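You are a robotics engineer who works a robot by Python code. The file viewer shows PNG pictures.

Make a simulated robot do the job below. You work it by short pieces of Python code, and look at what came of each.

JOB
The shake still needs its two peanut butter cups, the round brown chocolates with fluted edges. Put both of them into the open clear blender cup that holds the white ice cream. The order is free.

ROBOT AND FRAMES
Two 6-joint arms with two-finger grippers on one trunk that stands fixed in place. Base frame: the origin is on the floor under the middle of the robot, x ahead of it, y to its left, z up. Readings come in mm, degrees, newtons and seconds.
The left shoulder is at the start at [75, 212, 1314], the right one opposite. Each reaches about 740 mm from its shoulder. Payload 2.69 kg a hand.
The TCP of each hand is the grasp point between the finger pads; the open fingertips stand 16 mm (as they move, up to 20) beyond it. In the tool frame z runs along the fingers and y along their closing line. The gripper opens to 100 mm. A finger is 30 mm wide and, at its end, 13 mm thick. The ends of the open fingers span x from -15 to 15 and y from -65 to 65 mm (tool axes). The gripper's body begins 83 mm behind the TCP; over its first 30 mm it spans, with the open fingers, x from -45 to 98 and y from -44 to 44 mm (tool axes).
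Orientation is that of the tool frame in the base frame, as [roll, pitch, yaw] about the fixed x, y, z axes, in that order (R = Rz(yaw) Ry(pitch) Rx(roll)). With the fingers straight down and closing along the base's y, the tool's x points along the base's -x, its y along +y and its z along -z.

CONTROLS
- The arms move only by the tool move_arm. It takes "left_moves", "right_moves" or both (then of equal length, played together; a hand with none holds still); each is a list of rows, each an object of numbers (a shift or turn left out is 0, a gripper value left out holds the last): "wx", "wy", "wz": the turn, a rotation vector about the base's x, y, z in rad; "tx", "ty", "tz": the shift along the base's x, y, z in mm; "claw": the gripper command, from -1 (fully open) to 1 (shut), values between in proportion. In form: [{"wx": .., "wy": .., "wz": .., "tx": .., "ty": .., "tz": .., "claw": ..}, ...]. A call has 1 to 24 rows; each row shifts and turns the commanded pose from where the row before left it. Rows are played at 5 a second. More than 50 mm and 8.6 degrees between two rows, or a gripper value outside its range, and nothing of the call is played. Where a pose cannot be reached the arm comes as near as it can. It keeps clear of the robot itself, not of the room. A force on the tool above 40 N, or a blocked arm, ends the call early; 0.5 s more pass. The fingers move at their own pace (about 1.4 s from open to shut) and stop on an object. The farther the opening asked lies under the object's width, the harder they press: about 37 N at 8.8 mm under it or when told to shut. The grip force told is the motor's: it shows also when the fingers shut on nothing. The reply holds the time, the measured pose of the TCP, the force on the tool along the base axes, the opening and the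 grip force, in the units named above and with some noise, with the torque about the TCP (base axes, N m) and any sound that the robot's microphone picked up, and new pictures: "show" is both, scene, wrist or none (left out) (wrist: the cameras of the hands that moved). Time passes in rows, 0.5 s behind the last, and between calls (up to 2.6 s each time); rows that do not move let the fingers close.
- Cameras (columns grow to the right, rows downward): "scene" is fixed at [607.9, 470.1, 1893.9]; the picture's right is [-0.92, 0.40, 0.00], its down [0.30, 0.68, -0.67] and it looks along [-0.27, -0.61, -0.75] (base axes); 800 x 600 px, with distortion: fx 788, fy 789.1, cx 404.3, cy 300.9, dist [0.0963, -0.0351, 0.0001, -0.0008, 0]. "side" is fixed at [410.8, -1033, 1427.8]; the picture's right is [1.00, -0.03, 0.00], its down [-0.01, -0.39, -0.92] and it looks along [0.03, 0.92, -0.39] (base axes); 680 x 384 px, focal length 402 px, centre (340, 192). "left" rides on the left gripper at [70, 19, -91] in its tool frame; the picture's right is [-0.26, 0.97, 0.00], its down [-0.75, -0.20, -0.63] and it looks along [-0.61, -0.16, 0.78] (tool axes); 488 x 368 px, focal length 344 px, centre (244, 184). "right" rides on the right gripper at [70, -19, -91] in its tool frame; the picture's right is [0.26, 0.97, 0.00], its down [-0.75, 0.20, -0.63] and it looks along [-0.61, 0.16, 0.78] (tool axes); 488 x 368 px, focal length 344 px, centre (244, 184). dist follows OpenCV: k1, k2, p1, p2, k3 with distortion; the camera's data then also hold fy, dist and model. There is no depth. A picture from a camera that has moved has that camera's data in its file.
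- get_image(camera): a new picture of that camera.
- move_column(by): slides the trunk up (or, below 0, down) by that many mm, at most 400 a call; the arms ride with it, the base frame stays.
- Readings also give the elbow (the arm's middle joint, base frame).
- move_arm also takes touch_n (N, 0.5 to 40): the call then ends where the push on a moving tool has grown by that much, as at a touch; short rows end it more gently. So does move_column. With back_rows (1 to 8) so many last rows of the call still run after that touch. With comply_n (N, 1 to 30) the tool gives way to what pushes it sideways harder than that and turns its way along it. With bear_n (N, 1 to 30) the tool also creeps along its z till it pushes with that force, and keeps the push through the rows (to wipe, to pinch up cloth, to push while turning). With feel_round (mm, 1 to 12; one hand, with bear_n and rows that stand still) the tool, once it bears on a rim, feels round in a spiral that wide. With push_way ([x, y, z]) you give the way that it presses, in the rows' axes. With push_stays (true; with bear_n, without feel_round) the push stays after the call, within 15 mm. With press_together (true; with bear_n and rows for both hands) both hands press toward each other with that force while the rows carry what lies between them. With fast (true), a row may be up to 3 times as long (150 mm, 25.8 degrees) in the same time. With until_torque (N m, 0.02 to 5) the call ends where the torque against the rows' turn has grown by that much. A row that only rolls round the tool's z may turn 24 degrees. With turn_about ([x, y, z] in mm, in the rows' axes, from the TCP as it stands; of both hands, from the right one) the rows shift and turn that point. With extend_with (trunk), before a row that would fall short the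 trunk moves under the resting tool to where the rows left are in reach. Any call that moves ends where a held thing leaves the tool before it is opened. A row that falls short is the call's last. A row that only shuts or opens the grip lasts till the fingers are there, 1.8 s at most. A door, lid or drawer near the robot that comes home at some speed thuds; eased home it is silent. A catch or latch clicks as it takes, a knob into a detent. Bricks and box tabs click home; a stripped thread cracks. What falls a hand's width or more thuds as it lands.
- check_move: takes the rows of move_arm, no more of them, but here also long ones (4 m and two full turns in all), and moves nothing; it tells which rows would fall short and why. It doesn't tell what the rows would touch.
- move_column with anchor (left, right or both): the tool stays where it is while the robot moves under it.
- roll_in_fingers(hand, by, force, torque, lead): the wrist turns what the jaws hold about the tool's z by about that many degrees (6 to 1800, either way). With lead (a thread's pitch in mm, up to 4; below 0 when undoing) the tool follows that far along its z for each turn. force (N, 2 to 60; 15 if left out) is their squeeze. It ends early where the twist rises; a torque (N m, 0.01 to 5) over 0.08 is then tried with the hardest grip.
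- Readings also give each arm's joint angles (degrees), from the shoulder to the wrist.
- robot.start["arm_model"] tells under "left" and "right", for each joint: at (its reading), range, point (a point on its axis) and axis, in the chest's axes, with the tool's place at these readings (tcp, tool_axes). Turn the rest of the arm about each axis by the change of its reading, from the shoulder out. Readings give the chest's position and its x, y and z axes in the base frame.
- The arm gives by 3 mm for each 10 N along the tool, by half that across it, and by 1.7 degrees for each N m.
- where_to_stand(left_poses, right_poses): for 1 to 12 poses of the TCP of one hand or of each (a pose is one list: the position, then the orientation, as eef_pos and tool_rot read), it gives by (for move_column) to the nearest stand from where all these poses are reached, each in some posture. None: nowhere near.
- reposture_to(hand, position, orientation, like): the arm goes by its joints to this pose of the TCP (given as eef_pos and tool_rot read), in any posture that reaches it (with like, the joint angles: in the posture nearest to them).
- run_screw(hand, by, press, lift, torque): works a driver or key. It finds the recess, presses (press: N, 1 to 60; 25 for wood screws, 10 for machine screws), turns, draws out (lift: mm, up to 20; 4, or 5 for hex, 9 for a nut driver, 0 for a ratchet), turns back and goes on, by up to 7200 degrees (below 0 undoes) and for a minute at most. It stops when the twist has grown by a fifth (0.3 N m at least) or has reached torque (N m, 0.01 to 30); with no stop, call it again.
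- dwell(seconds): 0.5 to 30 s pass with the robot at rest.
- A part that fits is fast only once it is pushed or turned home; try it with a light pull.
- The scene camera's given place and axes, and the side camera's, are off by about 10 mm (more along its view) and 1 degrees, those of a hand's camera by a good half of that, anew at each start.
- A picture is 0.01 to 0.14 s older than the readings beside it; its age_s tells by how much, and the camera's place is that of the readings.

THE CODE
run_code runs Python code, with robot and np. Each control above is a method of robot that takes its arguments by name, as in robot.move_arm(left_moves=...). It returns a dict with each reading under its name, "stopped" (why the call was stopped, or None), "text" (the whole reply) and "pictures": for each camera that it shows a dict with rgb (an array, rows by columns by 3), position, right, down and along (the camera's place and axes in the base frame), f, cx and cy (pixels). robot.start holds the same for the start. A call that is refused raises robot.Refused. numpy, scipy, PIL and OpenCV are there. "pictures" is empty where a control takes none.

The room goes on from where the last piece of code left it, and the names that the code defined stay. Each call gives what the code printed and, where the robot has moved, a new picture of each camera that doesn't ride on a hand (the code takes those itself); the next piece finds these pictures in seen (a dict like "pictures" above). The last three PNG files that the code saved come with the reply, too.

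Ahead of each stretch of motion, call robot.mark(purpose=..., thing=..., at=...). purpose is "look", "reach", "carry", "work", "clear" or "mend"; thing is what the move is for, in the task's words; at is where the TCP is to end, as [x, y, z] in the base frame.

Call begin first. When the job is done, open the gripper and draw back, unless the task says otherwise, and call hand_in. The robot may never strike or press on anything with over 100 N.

Request:
begin()

```text
The code runs in /workdir/runs/start0.
time: 0.0
left_eef_pos: [270.2, 287.1, 1310.4]
left_tool_rot: [180.0, 0.0, -180.0]
left_ft_force: [0.2, 0.5, 0.0]
left_wrist_torque: [0.01, -0.02, 0.01]
left_finger_gap: 100.0
left_grasp_force: 0.0
left_joint angles: [14.4, 135.1, 0.0, 117.0, -43.1, 84.1, -157.1]
left_elbow: [69.6, 417.3, 1519.9]
right_eef_pos: [233.4, -302.0, 1313.0]
right_tool_rot: [-180.0, -0.1, 179.9]
right_ft_force: [-0.1, 0.5, 0.2]
right_wrist_torque: [0.01, -0.02, 0.03]
right_finger_gap: 99.9
right_grasp_force: 0.1
right_joint angles: [34.4, 113.0, 0.0, 121.7, -51.4, 105.2, -139.3]
right_elbow: [86.9, -472.3, 1437.8]
trunk travel left (down, up): [-871.0, 69.0]
chest position: [0.6, -0.5, 1314.3]
chest axes: [[1.0, -0.0002, -0.0001], [0.0002, 1.0, 0.0], [0.0001, 0.0, 1.0]]
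at 0 s; pictures: scene, side
```

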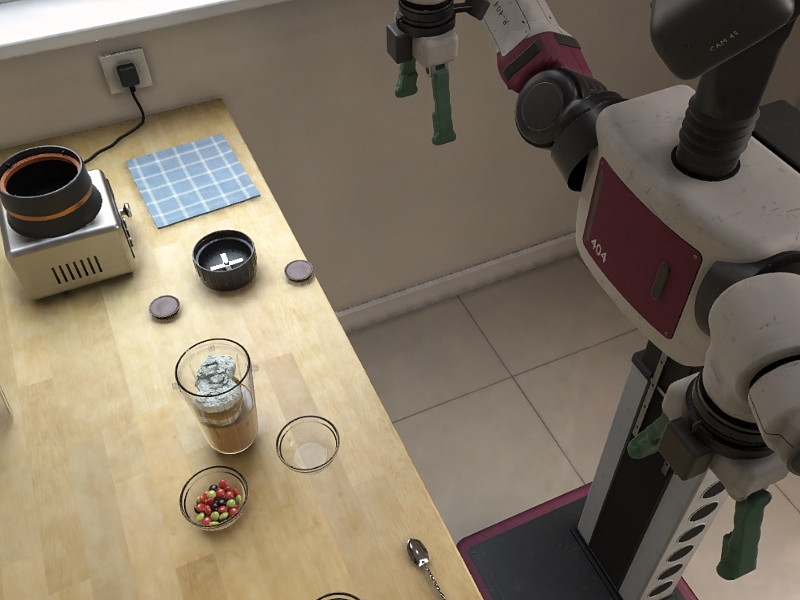

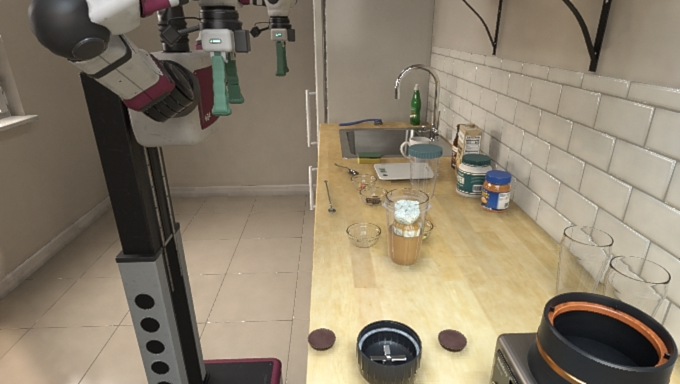

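```python
from PIL import Image
import cv2
print(robot.start.keys())
P={}
for c in ['scene','side','left','right']:
    r=robot.get_image(camera=c)
    p=r['pictures'][c]; P[c]=p
    print(c,{k:v for k,v in p.items() if k!='rgb'})
    Image.fromarray(p['rgb']).save(f'{c}0.png')
def crop(p,box,s,name):
    im=Image.fromarray(p['rgb']).crop(box); im=im.resize((im.width*s,im.height*s),Image.BICUBIC); im.save(name)
crop(P['scene'],(120,210,370,540),4,'c1.png')
crop(P['side'],(290,160,500,384),5,'c2.png')
print(robot.start['arm_model'])
```

```text
dict_keys(['stopped', 'text', 'time', 'left_eef_pos', 'left_tool_rot', 'left_ft_force', 'left_wrist_torque', 'left_finger_gap', 'left_grasp_force', 'left_joint angles', 'left_elbow', 'right_eef_pos', 'right_tool_rot', 'right_ft_force', 'right_wrist_torque', 'right_finger_gap', 'right_grasp_force', 'right_joint angles', 'right_elbow', 'trunk travel left (down, up)', 'chest position', 'chest axes', 'pictures', 'arm_model'])
scene {'position': array([ 607.9,  470.1, 1893.9]), 'right': array([-0.915 ,  0.4035,  0.    ]), 'down': array([ 0.3013,  0.6834, -0.665 ]), 'along': array([-0.2683, -0.6085, -0.7469]), 'f': 788.0, 'cx': 404.3, 'cy': 300.9, 'fy': 789.1, 'dist': array([ 0.0963, -0.0351,  0.0001, -0.0008,  0.    ]), 'model': 'radial', 'age_s': 0.087}
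side {'position': array([  410.8, -1033. ,  1427.8]), 'right': array([ 0.9995, -0.0319,  0.    ]), 'down': array([-0.0124, -0.3874, -0.9218]), 'along': array([ 0.0294,  0.9214, -0.3876]), 'f': 402.4, 'cx': 340.0, 'cy': 192.0, 'age_s': 0.099}
left {'position': array([ 200.1,  305.9, 1402.3]), 'right': array([2.577e-01, 9.662e-01, 4.000e-04]), 'down': array([ 0.751 , -0.2006,  0.6291]), 'along': array([ 0.6078, -0.1619, -0.7774]), 'f': 344.4, 'cx': 244.0, 'cy': 184.0, 'age_s': 0.054}
right {'position': array([ 164.1, -318.7, 1403.9]), 'right': array([-2.575e-01,  9.662e-01,  3.000e-04]), 'down': array([0.7511, 0.2   , 0.6292]), 'along': array([ 0.6079,  0.1623, -0.7773]), 'f': 344.4, 'cx': 244.0, 'cy': 184.0, 'age_s': 0.04}
{'left': {'at': [14.4, 135.09, 0.0, 116.95, -43.09, 84.09, -157.08], 'range': [[-66.0, 170.0], [-23.0, 147.0], [0.0, 0.0], [2.0, 144.0], [-164.0, 164.0], [-115.0, 115.0], [-172.0, 172.0]], 'point': [[69.9, 148.0, 0.1], [74.6, 212.1, 0.6], [64.6, 273.4, 60.5], [67.8, 414.4, 206.8], [146.0, 401.8, 219.1], [270.5, 287.3, 202.6], [270.5, 287.3, 147.6]], 'axis': [[0.0, -0.9553, -0.2955], [0.9686, -0.0735, 0.2376], [0.0, 0.0, 0.0], [0.2198, 0.7, -0.6795], [-0.9161, 0.3874, 0.1028], [0.3895, 0.921, 0.0001], [-0.0001, 0.0, 1.0]], 'slides': [False, False, False, False, False, False, False], 'tcp': [270.5, 287.3, -2.4], 'tool_axes': [[-1.0, 0.0001, -0.0001], [0.0001, 1.0, 0.0], [0.0001, 0.0, -1.0]]}, 'right': {'at': [34.42, 112.97, 0.0, 121.73, -51.44, 105.23, -139.31], 'range': [[-66.0, 170.0], [-23.0, 147.0], [0.0, 0.0], [2.0, 144.0], [-164.0, 164.0], [-115.0, 115.0], [-172.0, 172.0]], 'point': [[69.9, -148.0, 0.1], [80.6, -211.2, 3.2], [75.7, -291.1, 35.5], [87.0, -473.0, 125.5], [152.7, -444.9, 161.9], [232.6, -301.1, 204.0], [232.7, -301.1, 149.0]], 'axis':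 [[0.0, -0.9553, 0.2955], [-0.8249, -0.1671, -0.5401], [0.0, 0.0, 0.0], [-0.5625, 0.3388, 0.7542], [0.7315, 0.629, 0.263], [-0.6519, 0.7583, -0.0003], [0.0004, -0.0001, -1.0]], 'slides': [False, False, False, False, False, False, False], 'tcp': [232.7, -301.1, -1.0], 'tool_axes': [[-1.0, 0.0001, -0.0004], [0.0001, 1.0, -0.0001], [0.0004, -0.0001, -1.0]]}}
at 0 s; pictures: right0.png, c1.png, c2.png
```

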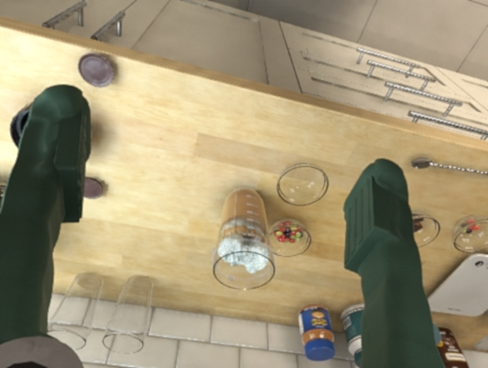

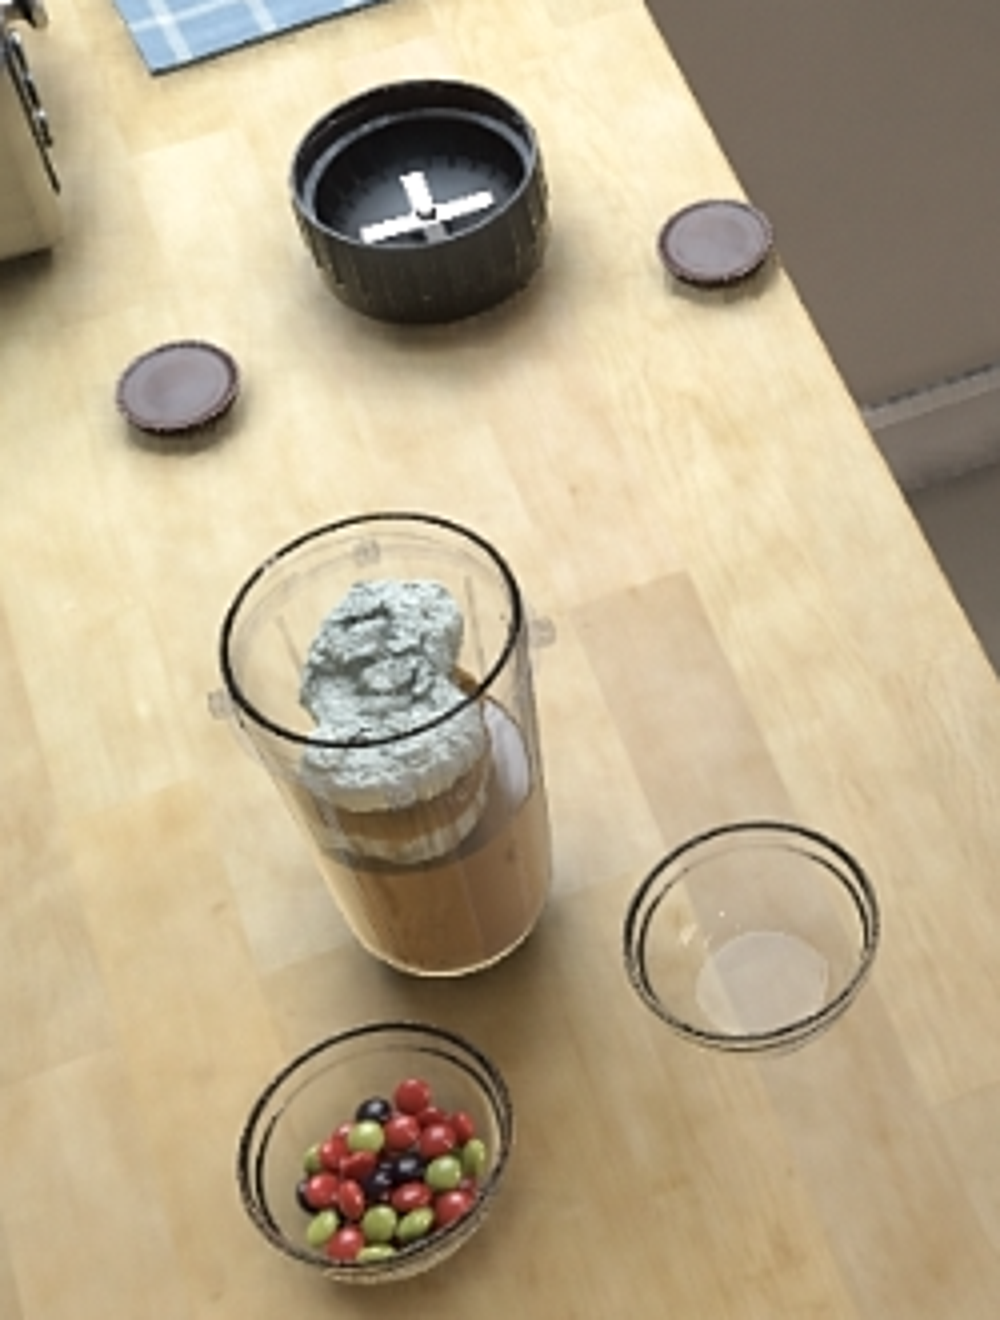

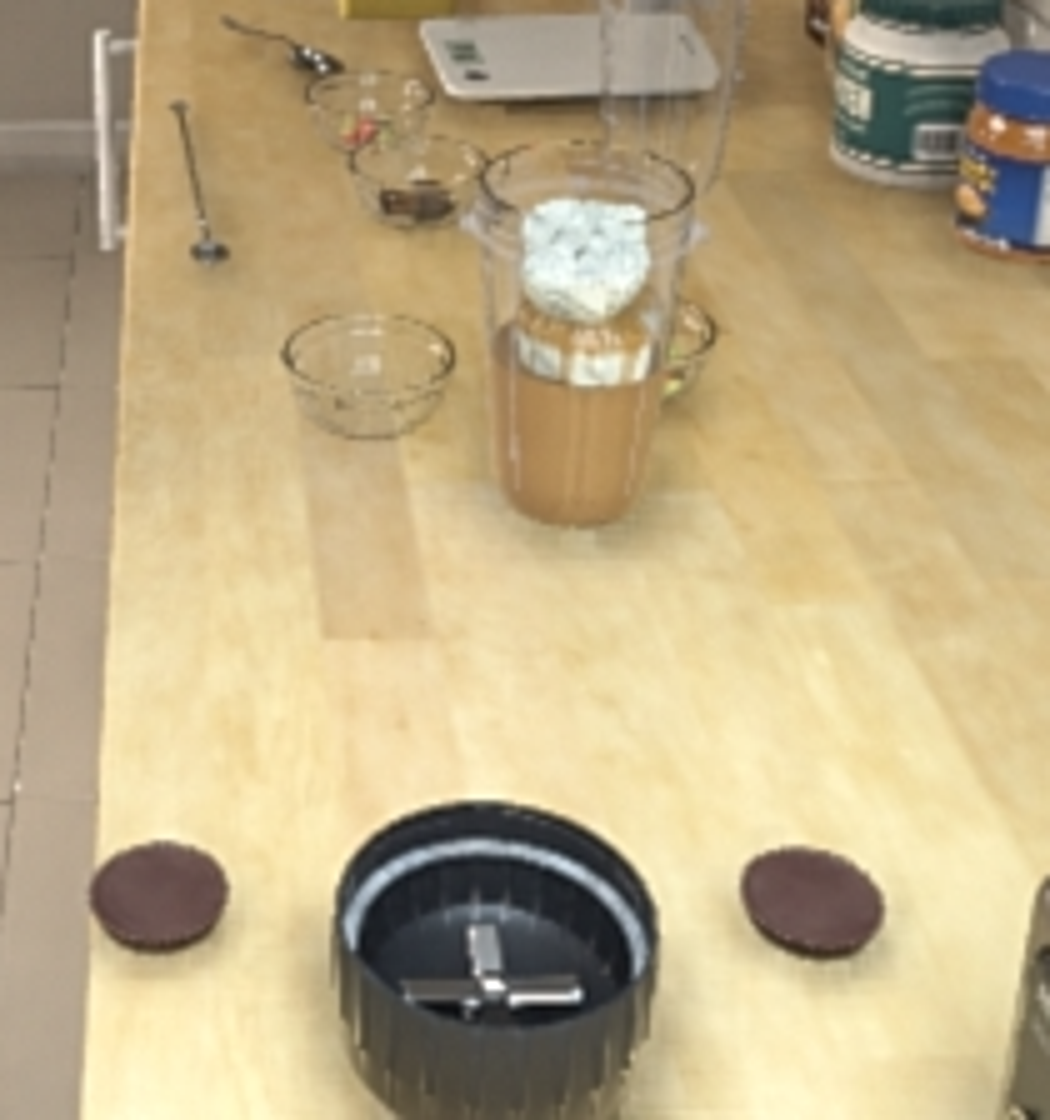

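```python
def ray(p,u,v):
    if 'dist' in p:
        K=np.array([[p['f'],0,p['cx']],[0,p['fy'],p['cy']],[0,0,1]])
        x,y=cv2.undistortPoints(np.array([[[u,v]]],float),K,p['dist'])[0,0]
    else:
        x=(u-p['cx'])/p['f']; y=(v-p['cy'])/p['f']
    d=x*p['right']+y*p['down']+p['along']
    return np.array(p['position'],float),d/np.linalg.norm(d)
def proj(p,X):
    d=np.array(X,float)-p['position']; x=d@p['right']/(d@p['along']); y=d@p['down']/(d@p['along'])
    if 'dist' in p:
        k1,k2,p1,p2,k3=p['dist']; r2=x*x+y*y; s=1+k1*r2+k2*r2*r2
        x,y=x*s+2*p1*x*y+p2*(r2+2*x*x), y*s+p1*(r2+2*y*y)+2*p2*x*y
    return np.array([p['cx']+p['f']*x,p['cy']+p.get('fy',p['f'])*y])
def tri(rs):
    A=np.zeros((3,3));b=np.zeros(3)
    for o,d in rs:
        M=np.eye(3)-np.outer(d,d);A+=M;b+=M@o
    X=np.linalg.solve(A,b)
    return X.round(1),[round(float(np.linalg.norm(np.cross(X-o,d))),1) for o,d in rs]
def onz(p,u,v,z):
    o,d=ray(p,u,v); return (o+d*(z-o[2])/d[2]).round(1)
obs={'A':{'scene':(120+716/4,210+242/4),'side':(290+160/5,160+893/5),'right':(97,69.5)},
'B':{'scene':(120+178/4,210+386/4),'side':(290+813/5,160+899/5),'right':(92,187.5)},
'rim':{'scene':(120+372/4,210+629/4),'side':(290+587/5,160+183/5),'right':(244,270)},
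'bowl':{'scene':(120+752/4,210+933/4),'side':(290+368/5,160+354/5),'right':(303,184.5)},
}
for k,o in obs.items():
    print(k,tri([ray(P[c],*uv) for c,uv in o.items()]), tri([ray(P[c],*o[c]) for c in ['scene','side']]))
crop(P['right'],(0,0,488,368),3,'c1.png')
crop(P['left'],(0,0,488,368),3,'c2.png')
crop(P['side'],(300,100,530,280),5,'c3.png')
```

```text
A (array([ 395.4, -473.7,  910.1]), [4.7, 1.2, 4.0]) (array([ 394.4, -470.9,  908.1]), [2.2, 2.2])
B (array([ 625.3, -483.7,  911. ]), [5.9, 2.5, 4.0]) (array([ 624.4, -482.4,  908.6]), [3.9, 3.9])
rim (array([ 588.8, -202.7, 1066.9]), [5.3, 1.9, 5.0]) (array([ 587.4, -201.2, 1064.4]), [2.8, 2.8])
bowl (array([ 498.8, -122. ,  937.8]), [4.8, 2.4, 3.6]) (array([ 497.3, -121.7,  935.9]), [3.2, 3.2])
at 0 s; pictures: c1.png, c2.png, c3.png
```

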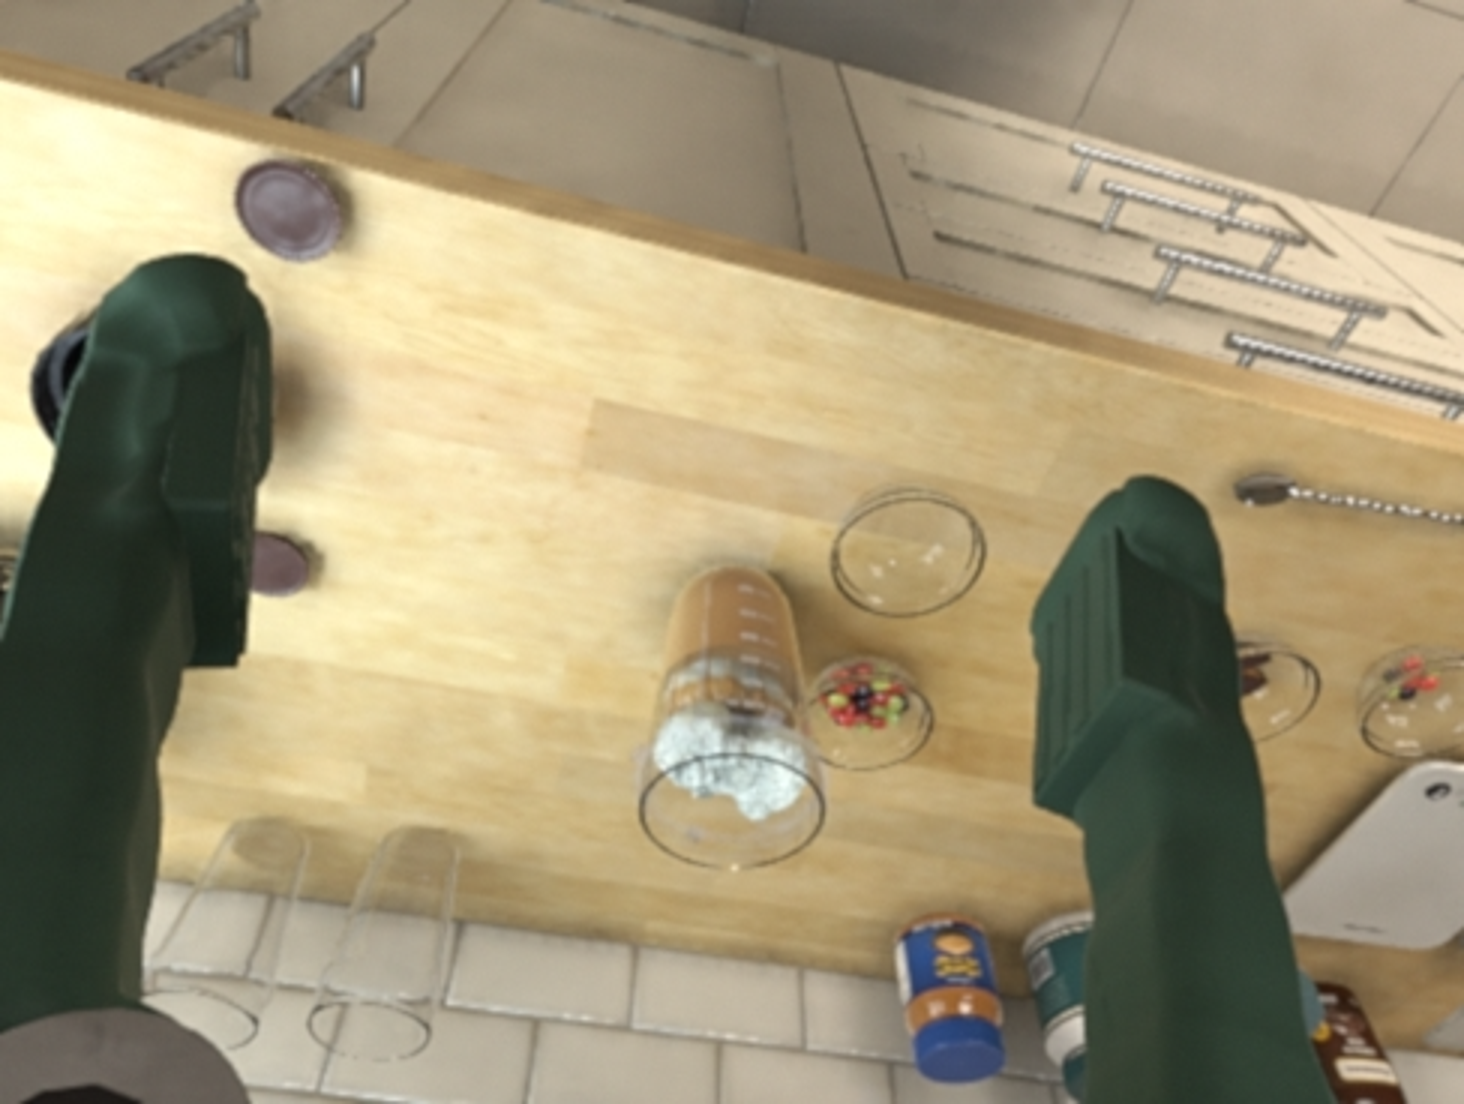

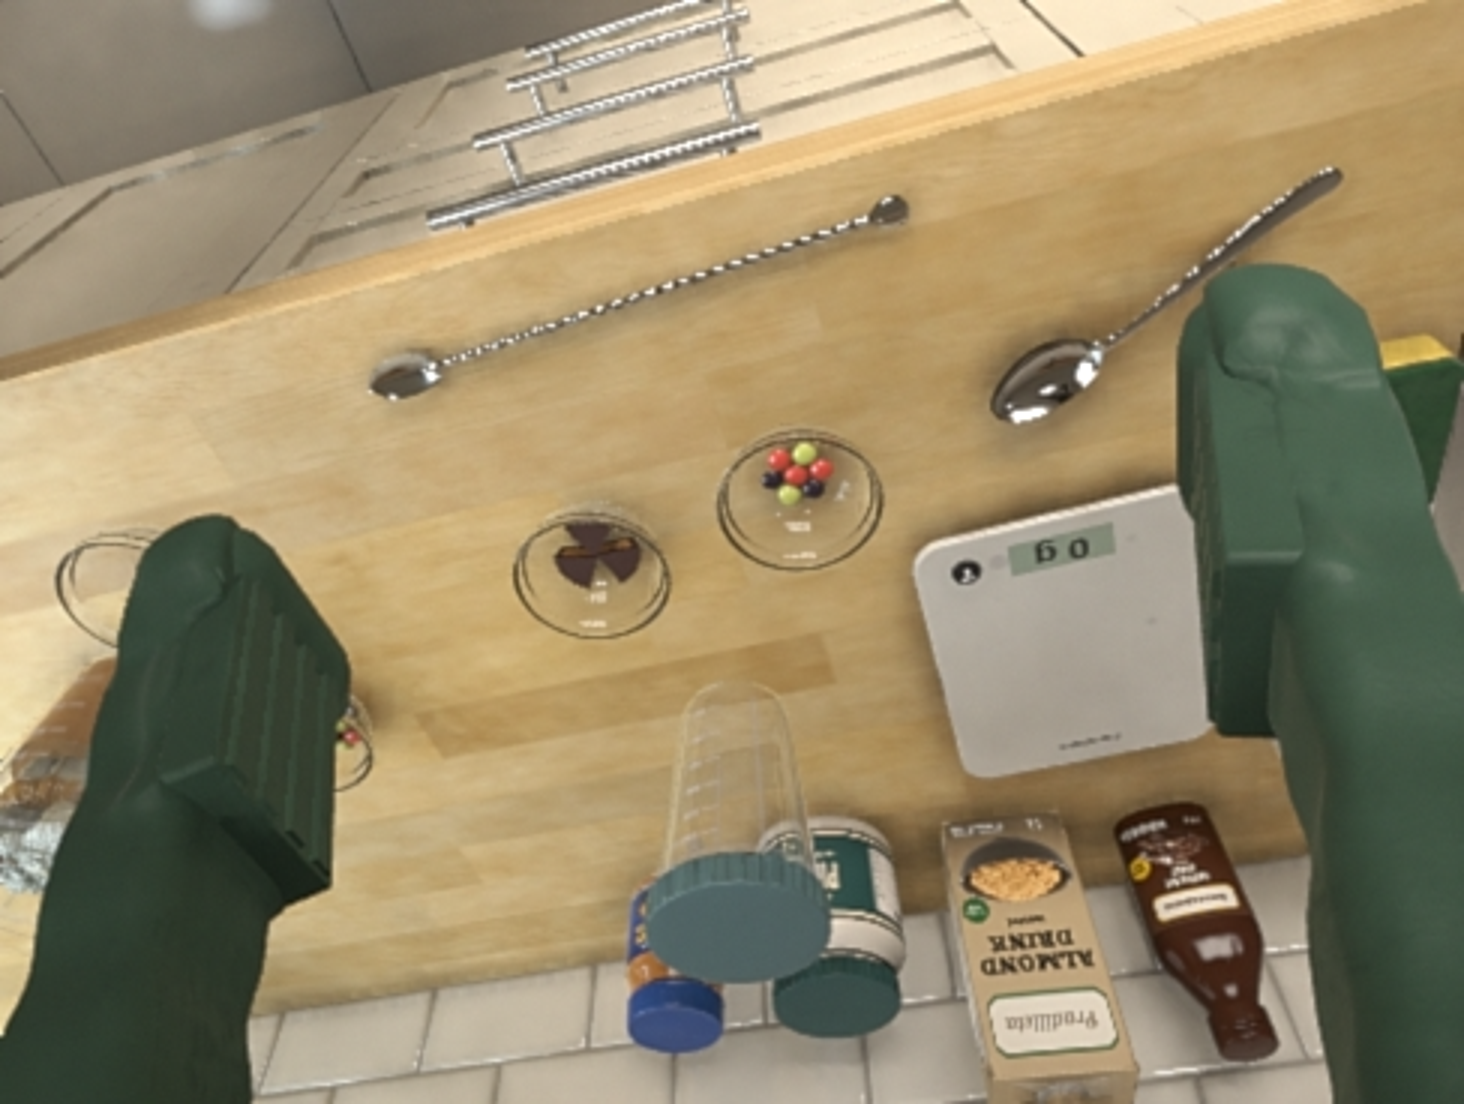

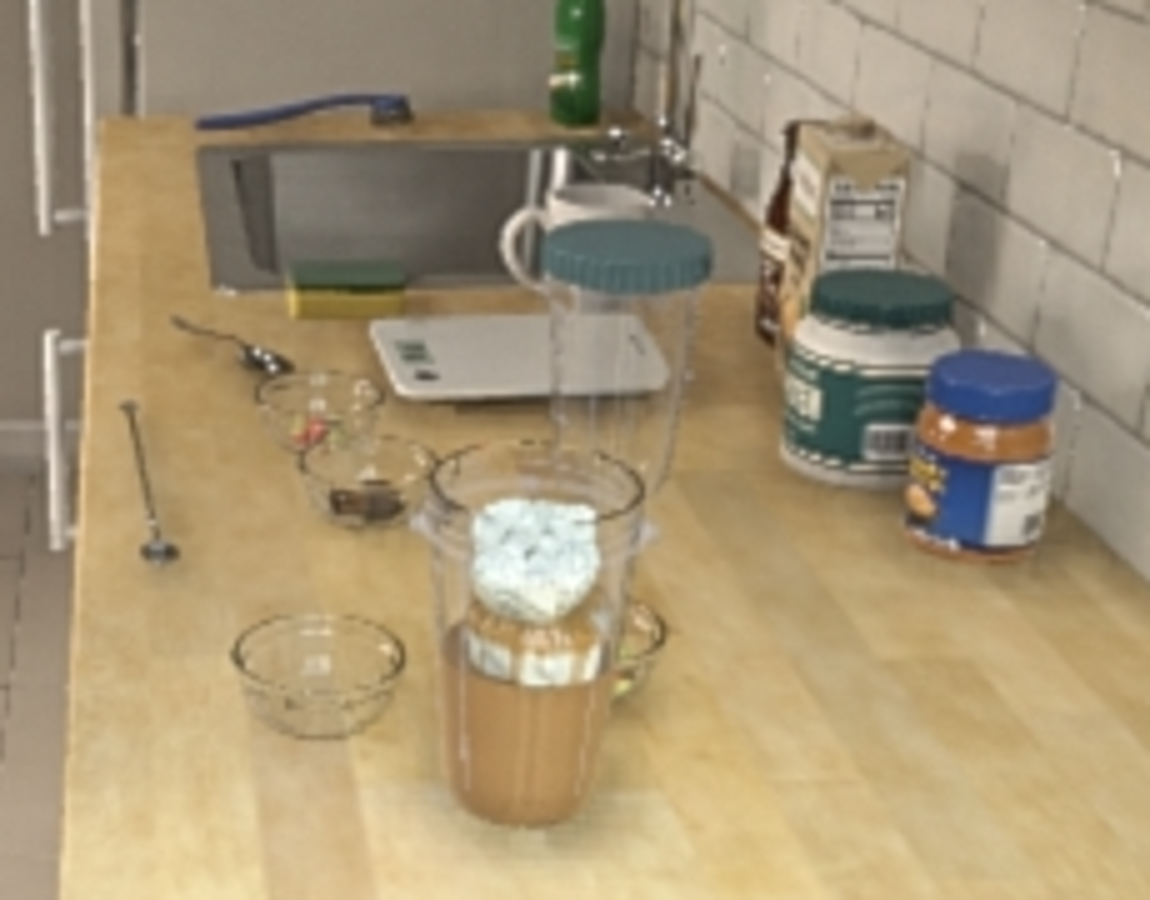

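```python
def avg(c,n=6):
    ps=[robot.get_image(camera=c)['pictures'][c] for i in range(n)]
    p=dict(ps[0]); p['rgb']=np.mean([q['rgb'].astype(float) for q in ps],0).round().astype(np.uint8)
    for k in ['position','right','down','along']: p[k]=np.mean([q[k] for q in ps],0)
    return p
for c in P: P[c]=avg(c)
crop(P['scene'],(160,325,280,465),8,'c1.png')
crop(P['side'],(370,175,450,275),10,'c2.png')
crop(P['right'],(200,175,300,300),8,'c3.png')
```

```text
at 0 s; pictures: c1.png, c2.png, c3.png
```

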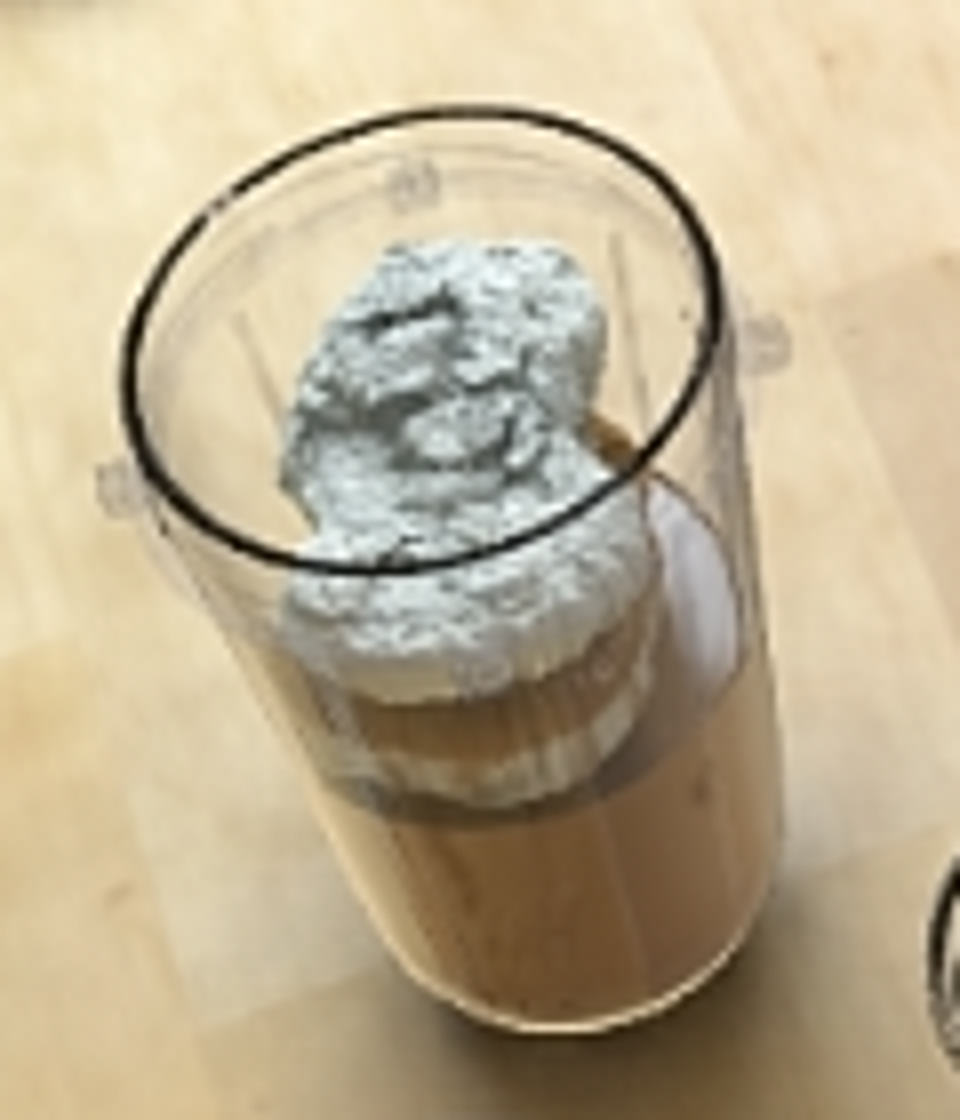

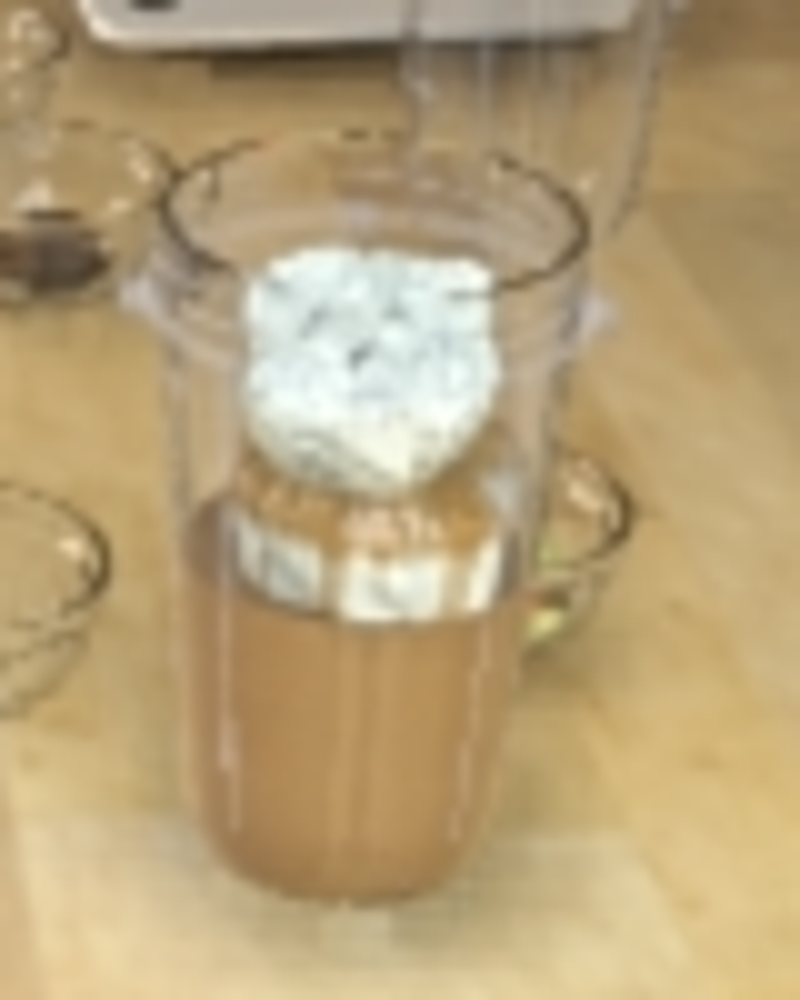

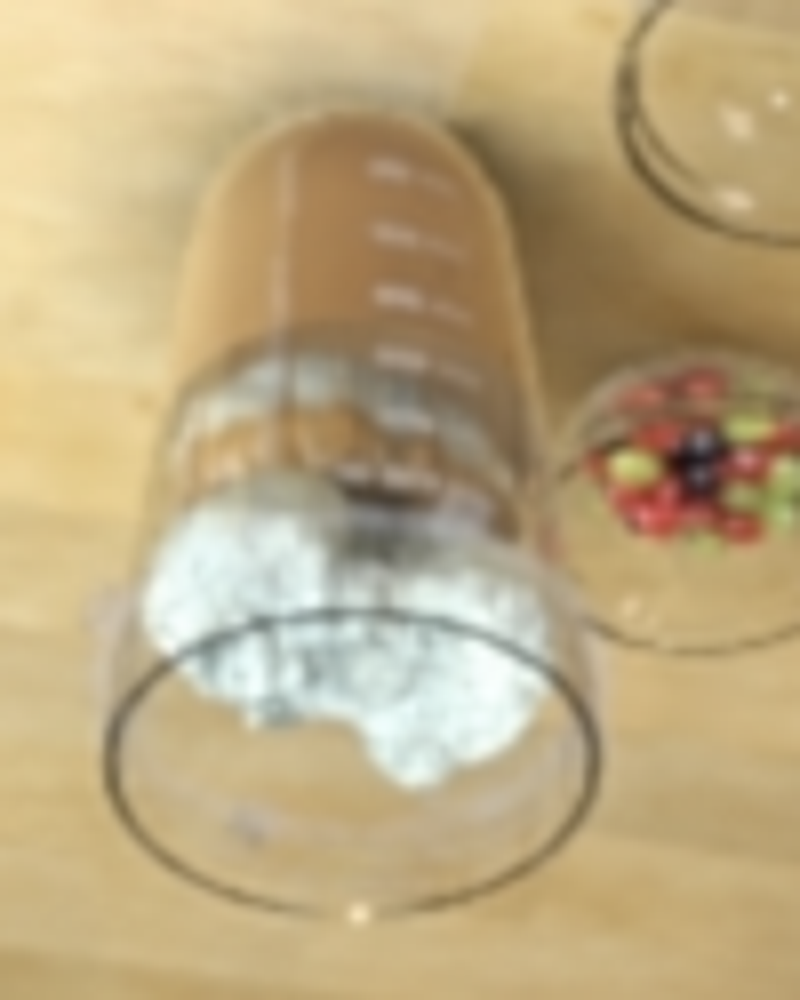

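```python
rimpts={'scene':[(160+x/8,325+y/8) for x,y in [(127,385),(165,262),(300,150),(470,110),(630,155),(714,300),(670,430),(540,530),(380,570),(220,530),(150,460)]],
'side':[(370+x/10,175+y/10) for x,y in [(164,212),(225,152),(370,133),(520,167),(585,230),(520,282),(200,260)]],
'right':[(200+x/8,175+y/8) for x,y in [(110,765),(170,660),(355,610),(530,660),(596,765),(530,865),(360,914),(190,872)]]}
def fitc(X):
    X=np.array(X)[:,:2]; A=np.c_[2*X,np.ones(len(X))]; s=np.linalg.lstsq(A,(X**2).sum(1),rcond=None)[0]
    r=np.sqrt(s[2]+s[:2]@s[:2]); return s[:2].round(1),round(r,1),np.std(np.linalg.norm(X-s[:2],axis=1)).round(2)
for c in rimpts: print(c,fitc([onz(P[c],u,v,1067) for u,v in rimpts[c]]))
def multi(items,name):
    ims=[]
    for p,box,s in items:
        im=Image.fromarray(p['rgb']).crop(box); ims.append(im.resize((im.width*s,im.height*s),Image.BICUBIC))
    W=sum(i.width for i in ims);H=max(i.height for i in ims);o=Image.new('RGB',(W,H));x=0
    for i in ims:o.paste(i,(x,0));x+=i.width
    o.save(name)
multi([(P['scene'],(275,250,325,300),10),(P['side'],(297,315,347,365),10),(P['right'],(72,45,122,95),10)],'c1.png')
crop(P['scene'],(0,130,280,340),5,'c2.png')
crop(P['side'],(420,210,680,384),5,'c3.png')
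# counter point: plank corner
print(tri([ray(P['scene'],120+690/4,210+571/4),ray(P['side'],290+323/5,160+638/5),ray(P['right'],595/3,400/3)]))
print(tri([ray(P['scene'],120+570/4,210+607/4),ray(P['side'],290+431/5,160+638/5),ray(P['right'],579/3,468/3)]))
```

```text
scene (array([ 584.6, -199.5]), np.float64(46.4), np.float64(0.19))
side (array([ 588.5, -205.2]), np.float64(47.2), np.float64(1.03))
right (array([ 599.3, -202.5]), np.float64(48.1), np.float64(0.34))
(array([ 464.1, -313.4,  902.4]), [7.0, 1.8, 6.1])
(array([ 511.5, -314.9,  902.6]), [5.8, 1.5, 5.7])
at 0 s; pictures: c1.png, c2.png, c3.png
```

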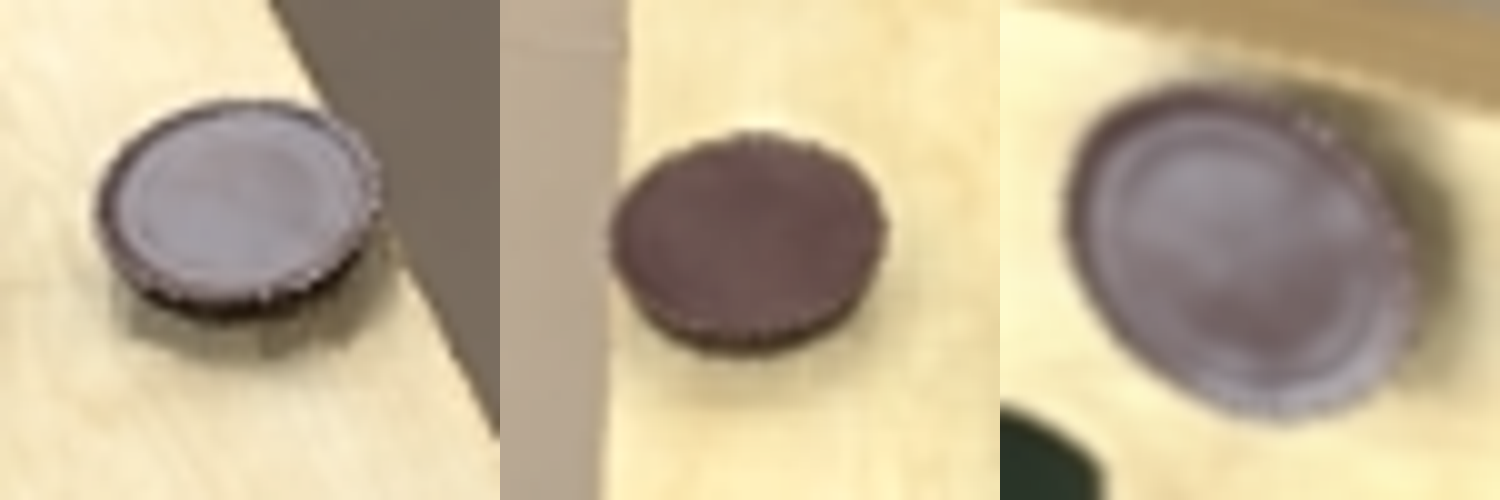

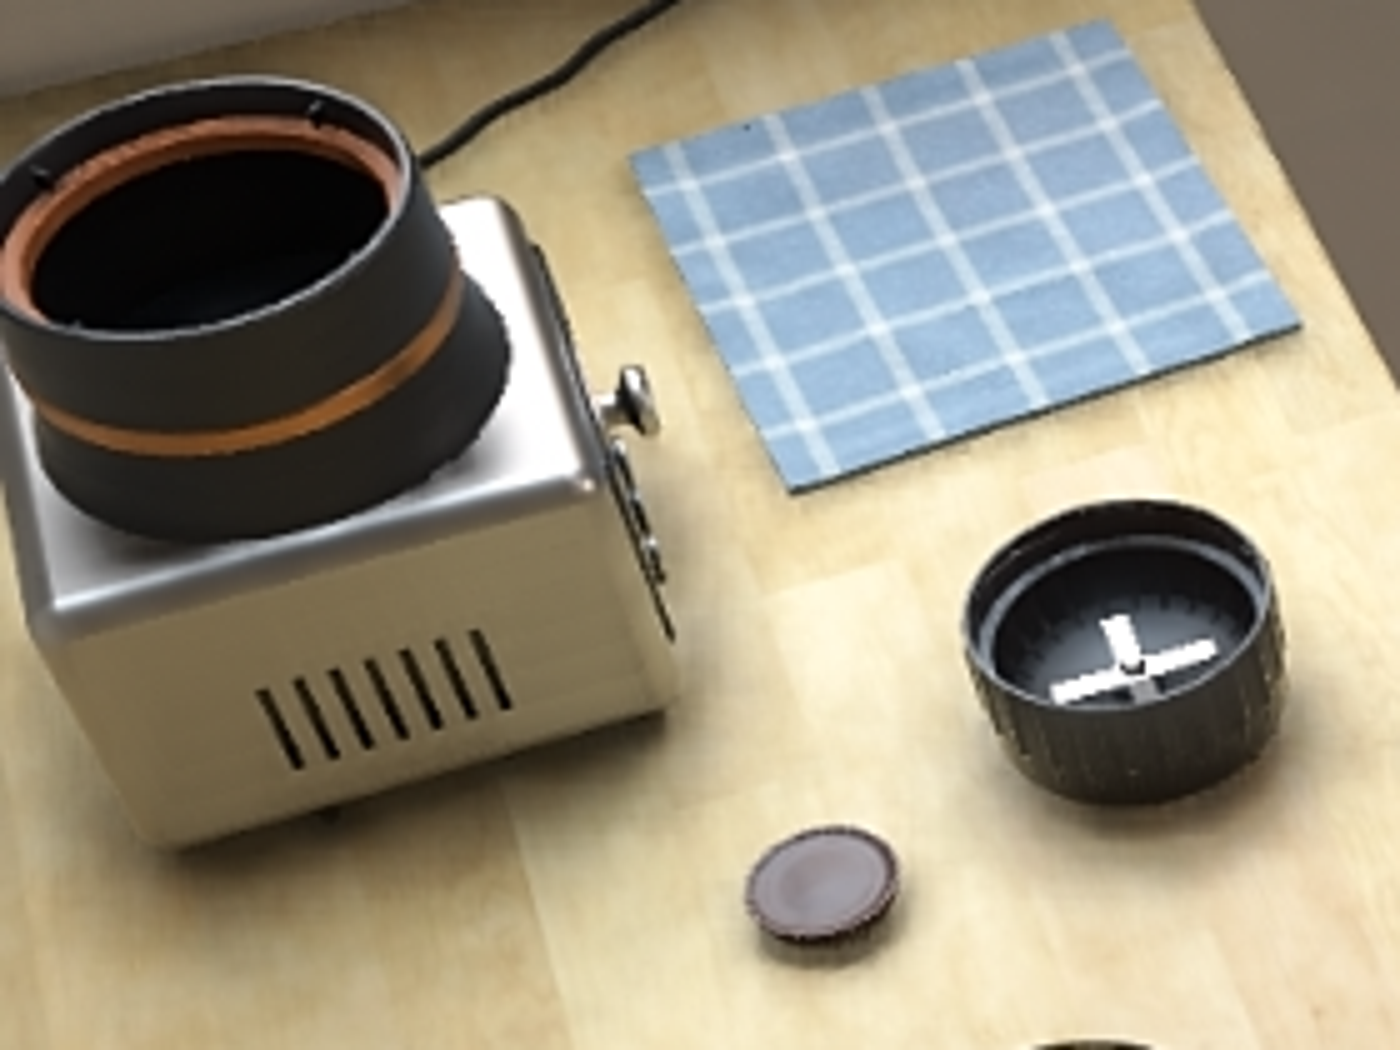

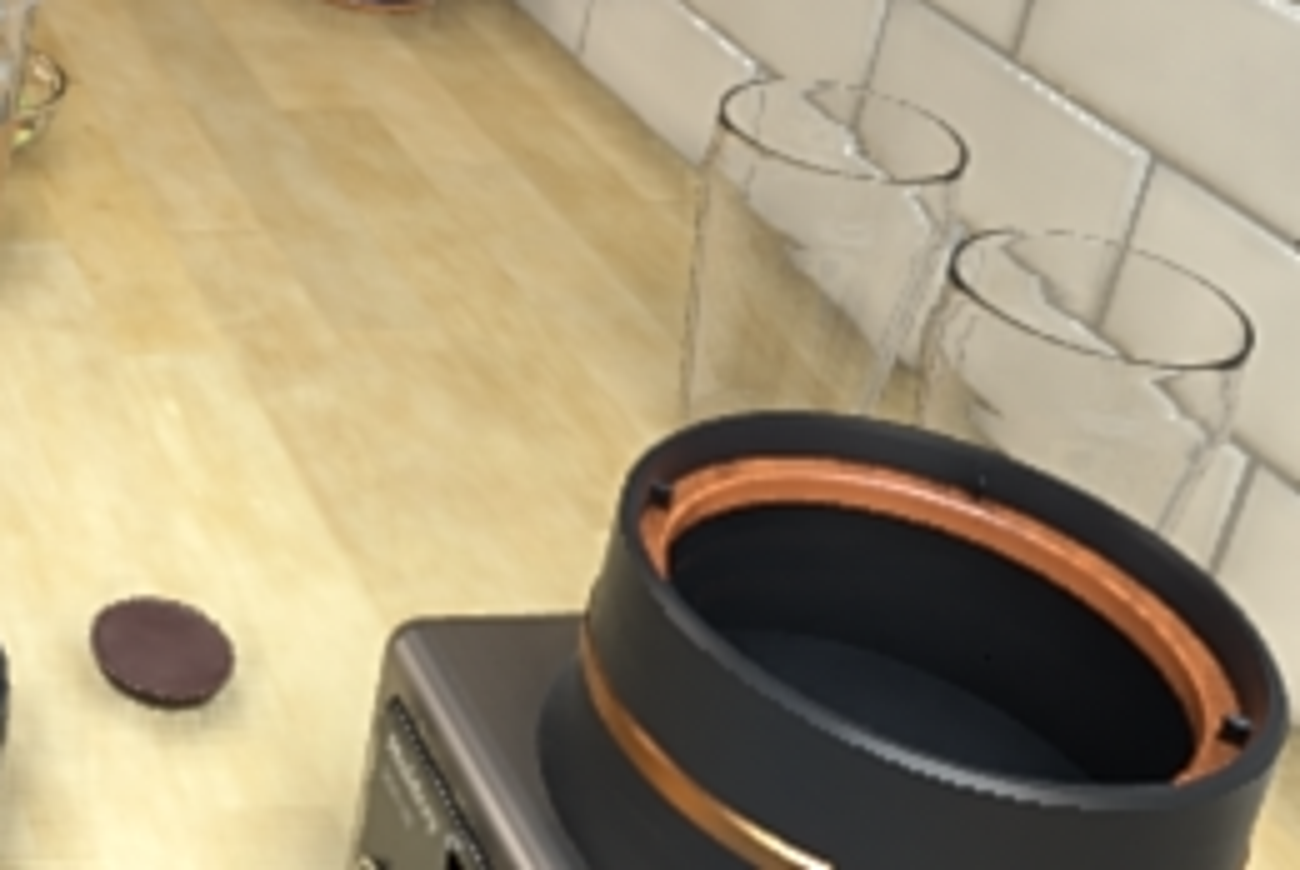

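```python
from scipy.spatial.transform import Rotation as Rot
from scipy.optimize import least_squares
print('A circle',fitc([onz(P['scene'],275+x/10,250+y/10,912) for x,y in [(93,215),(140,135),(255,97),(345,125),(382,185),(340,260),(225,303),(130,280)]]))
print('A circle',fitc([onz(P['right'],72+(x-1000)/10,45+y/10,912) for x,y in [(1062,210),(1095,120),(1200,80),(1340,135),(1418,290),(1385,385),(1280,423),(1130,355)]]))
print('lid',tri([ray(P['scene'],1118/5,130+603/5),ray(P['side'],290+497/5,160+915/5)]))
print('lid circ',fitc([onz(P['scene'],x/5,130+y/5,950) for x,y in [(962,620),(1020,535),(1140,497),(1272,580),(1200,685),(1090,712)]]))
print('base corner',tri([ray(P['scene'],590/5,130+490/5),ray(P['side'],420+400/5,210+625/5)]))
print('base top',tri([ray(P['scene'],197/5,130+207/5),ray(P['side'],420+950/5,210+605/5)]))
print('peak2',tri([ray(P['scene'],160+460/8,325+425/8),ray(P['right'],200+415/8,175+770/8)]))
print('peak1',tri([ray(P['scene'],160+415/8,325+280/8),ray(P['right'],200+275/8,175+712/8)]))
print('rim',tri([ray(P['scene'],160+420/8,325+340/8),ray(P['right'],200+353/8,175+768/8)]))
print('scoop1',tri([ray(P['scene'],160+450/8,325+390/8),ray(P['right'],200+245/8,175+600/8),ray(P['side'],370+37.2,175+40)]))
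print('scoop2',tri([ray(P['scene'],160+470/8,325+560/8),ray(P['right'],200+445/8,175+660/8),ray(P['side'],370+37.2,175+32)]))
R0=np.diag([-1.,1,-1])
def ori(yaw,tilt,flip=0):
    return Rot.from_euler('z',yaw,degrees=True).as_matrix()@Rot.from_euler('y',-tilt,degrees=True).as_matrix()@Rot.from_euler('z',flip,degrees=True).as_matrix()@R0
def rpy(R): return list(Rot.from_matrix(R).as_euler('xyz',degrees=True))
M=robot.start['arm_model']['right']
def fk(q):
    R=np.eye(3);t=np.zeros(3);pts=[]
    for i in range(7):
        a=np.array(M['axis'][i]);p=np.array(M['point'][i]); pts.append(R@p+t)
        if not a.any(): continue
        Ri=Rot.from_rotvec(a*np.radians(q[i]-M['at'][i])).as_matrix()
        t=t+R@(p-Ri@p);R=R@Ri
    return R@np.array(M['tcp'])+t,R@np.array(M['tool_axes']).T,pts
idx=[0,1,3,4,5,6]
def ik(pos,R,zc,q0=None):
    q0=np.array(M['at'] if q0 is None else q0,float)
    def f(x):
        q=np.zeros(7);q[idx]=x;p,Rr,_=fk(q)
        return np.r_[p+[0,0,zc]-pos,300*Rot.from_matrix(Rr@R.T).as_rotvec()]
    rg=np.array(M['range'])[idx]
    s=least_squares(f,q0[idx],bounds=(rg[:,0],rg[:,1]));q=np.zeros(7);q[idx]=s.x
    return q.round(1),round(np.linalg.norm(s.fun),1),(fk(q)[2][3]+[0,0,zc]).round()
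for zc in [1314,1200,1120]:
  for nm,pos,ys in [('A',[397,-474,918],[(0,0),(-20,15),(-20,25)]),('B',[626,-484,918],[(-26,20),(-26,25),(-26,30),(-40,30)]),('C',[590,-202,1075],[(0,0),(0,15),(0,30)])]:
    for y,t in ys: print(zc,nm,y,t,*ik(np.array(pos),ori(y,t),zc))
```

```text
A circle (array([ 393.1, -468.7]), np.float64(24.6), np.float64(0.49))
A circle (array([ 399.5, -477.6]), np.float64(25.2), np.float64(0.22))
lid (array([ 504.7, -528.2,  948.5]), [2.5, 2.5])
lid circ (array([ 502. , -526.4]), np.float64(51.1), np.float64(0.49))
base corner (array([ 653.2, -582.8, 1009.8]), [4.0, 4.0])
base top (array([ 736.2, -667.9, 1089.9]), [5.8, 5.8])
peak2 (array([ 588. , -187. , 1066.5]), [7.3, 7.3])
peak1 (array([ 585.3, -218.4, 1063.1]), [4.3, 4.3])
rim (array([ 588.3, -201.2, 1070.1]), [5.1, 5.1])
scoop1 (array([ 587.5, -223. , 1030.2]), [7.7, 7.7, 1.3])
scoop2 (array([ 593.7, -182.2, 1032.8]), [6.1, 5.7, 3.3])
1314 A 0 0 [   5.3   55.     0.    86.9 -130.5   89.4 -172. ] 78.5 [ 120. -447. 1152.]
1314 A -20 15 [   3.3   55.4    0.    76.5 -127.1   70.7 -169.6] 0.0 [ 112. -448. 1153.]
1314 A -20 25 [  -3.6   56.4    0.    83.7 -129.8   58.9 -164.1] 0.0 [  82. -452. 1153.]
1314 B -26 20 [  47.3   37.7    0.    22.5 -154.6   54.5 -172. ] 56.8 [ 301. -355. 1195.]
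1314 B -26 25 [  45.8   37.5    0.    23.6 -154.4   50.1 -172. ] 46.4 [ 296. -356. 1188.]
1314 B -26 30 [  44.1   37.2    0.    24.7 -154.3   45.4 -172. ] 36.8 [ 291. -356. 1181.]
1314 B -40 30 [  53.    36.6    0.     6.9 -158.2   38.6 -164.1] 26.0 [ 318. -343. 1215.]
1314 C 0 0 [  61.    20.6    0.    51.2 -159.8  110.5 -172. ] 23.3 [ 351. -260. 1218.]
1314 C 0 15 [  51.7   21.8    0.    69.4 -159.   105.2 -172. ] 3.2 [ 327. -278. 1179.]
1314 C 0 30 [  41.7   21.9    0.    86.3 -160.4   96.7 -169.7] 0.0 [ 294. -291. 1139.]
1200 A 0 0 [  11.3   68.     0.    89.5 -115.2   98.1 -172. ] 51.6 [ 136. -476. 1101.]
1200 A -20 15 [   4.3   72.2    0.    88.4 -113.    79.5 -160. ] 0.0 [ 111. -485. 1114.]
1200 A -20 25 [  -4.4   76.8    0.    96.2 -114.8   64.7 -152.4] 0.0 [  85. -493. 1133.]
1200 B -26 20 [  52.2   44.2    0.    33.2 -151.9   72.5 -172. ] 35.7 [ 304. -375. 1116.]
1200 B -26 25 [  49.8   44.5    0.    36.1 -151.    68.9 -172. ] 24.8 [ 297. -379. 1108.]
1200 B -26 30 [  47.2   44.8    0.    39.  -150.1   65.  -172. ] 14.6 [ 290. -383. 1099.]
1200 B -40 30 [  54.7   42.5    0.    27.5 -159.3   63.1 -160.7] 0.0 [ 313. -365. 1122.]
1200 C 0 0 [ -23.4  147.     0.   110.8  -31.2   31.1 -172. ] 222.2 [ 161. -376. 1418.]
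1200 C 0 15 [  65.8   26.7    0.    65.  -154.2  115.  -171.7] 9.6 [ 357. -281. 1138.]
1200 C 0 30 [  55.9   27.8    0.    86.7 -153.7  110.9 -166.1] 0.0 [ 335. -300. 1094.]
1120 A 0 0 [  18.2   75.6    0.    88.7 -106.5  105.2 -172. ] 42.2 [ 149. -486. 1065.]
1120 A -20 15 [   7.5   84.1    0.    90.7 -101.5   83.4 -157.1] 0.0 [ 114. -497. 1095.]
1120 A -20 25 [  -6.5   95.     0.    98.7  -98.5   61.  -149.3] 0.0 [  88. -500. 1142.]
1120 B -26 20 [  57.7   48.4    0.    37.8 -150.9   83.3 -172. ] 31.7 [ 309. -384. 1069.]
1120 B -26 25 [  55.2   48.9    0.    41.  -149.8   80.  -172. ] 20.4 [ 302. -389. 1061.]
1120 B -26 30 [  52.5   49.4    0.    44.2 -148.5   76.3 -172. ] 9.6 [ 295. -394. 1052.]
1120 B -40 30 [  57.5   46.9    0.    38.7 -158.3   77.4 -159.8] 0.0 [ 312. -378. 1064.]
1120 C 0 0 [ -15.7  147.     0.   106.5  -28.    41.3 -172. ] 218.7 [ 141. -373. 1348.]
1120 C 0 15 [  79.2   28.6    0.    51.6 -154.   115.  -172. ] 31.7 [ 371. -269. 1127.]
1120 C 0 30 [  67.4   31.5    0.    79.6 -149.8  115.  -166.4] 10.4 [ 355. -301. 1074.]
at 0 s; pictures: none, as the robot has not moved
```

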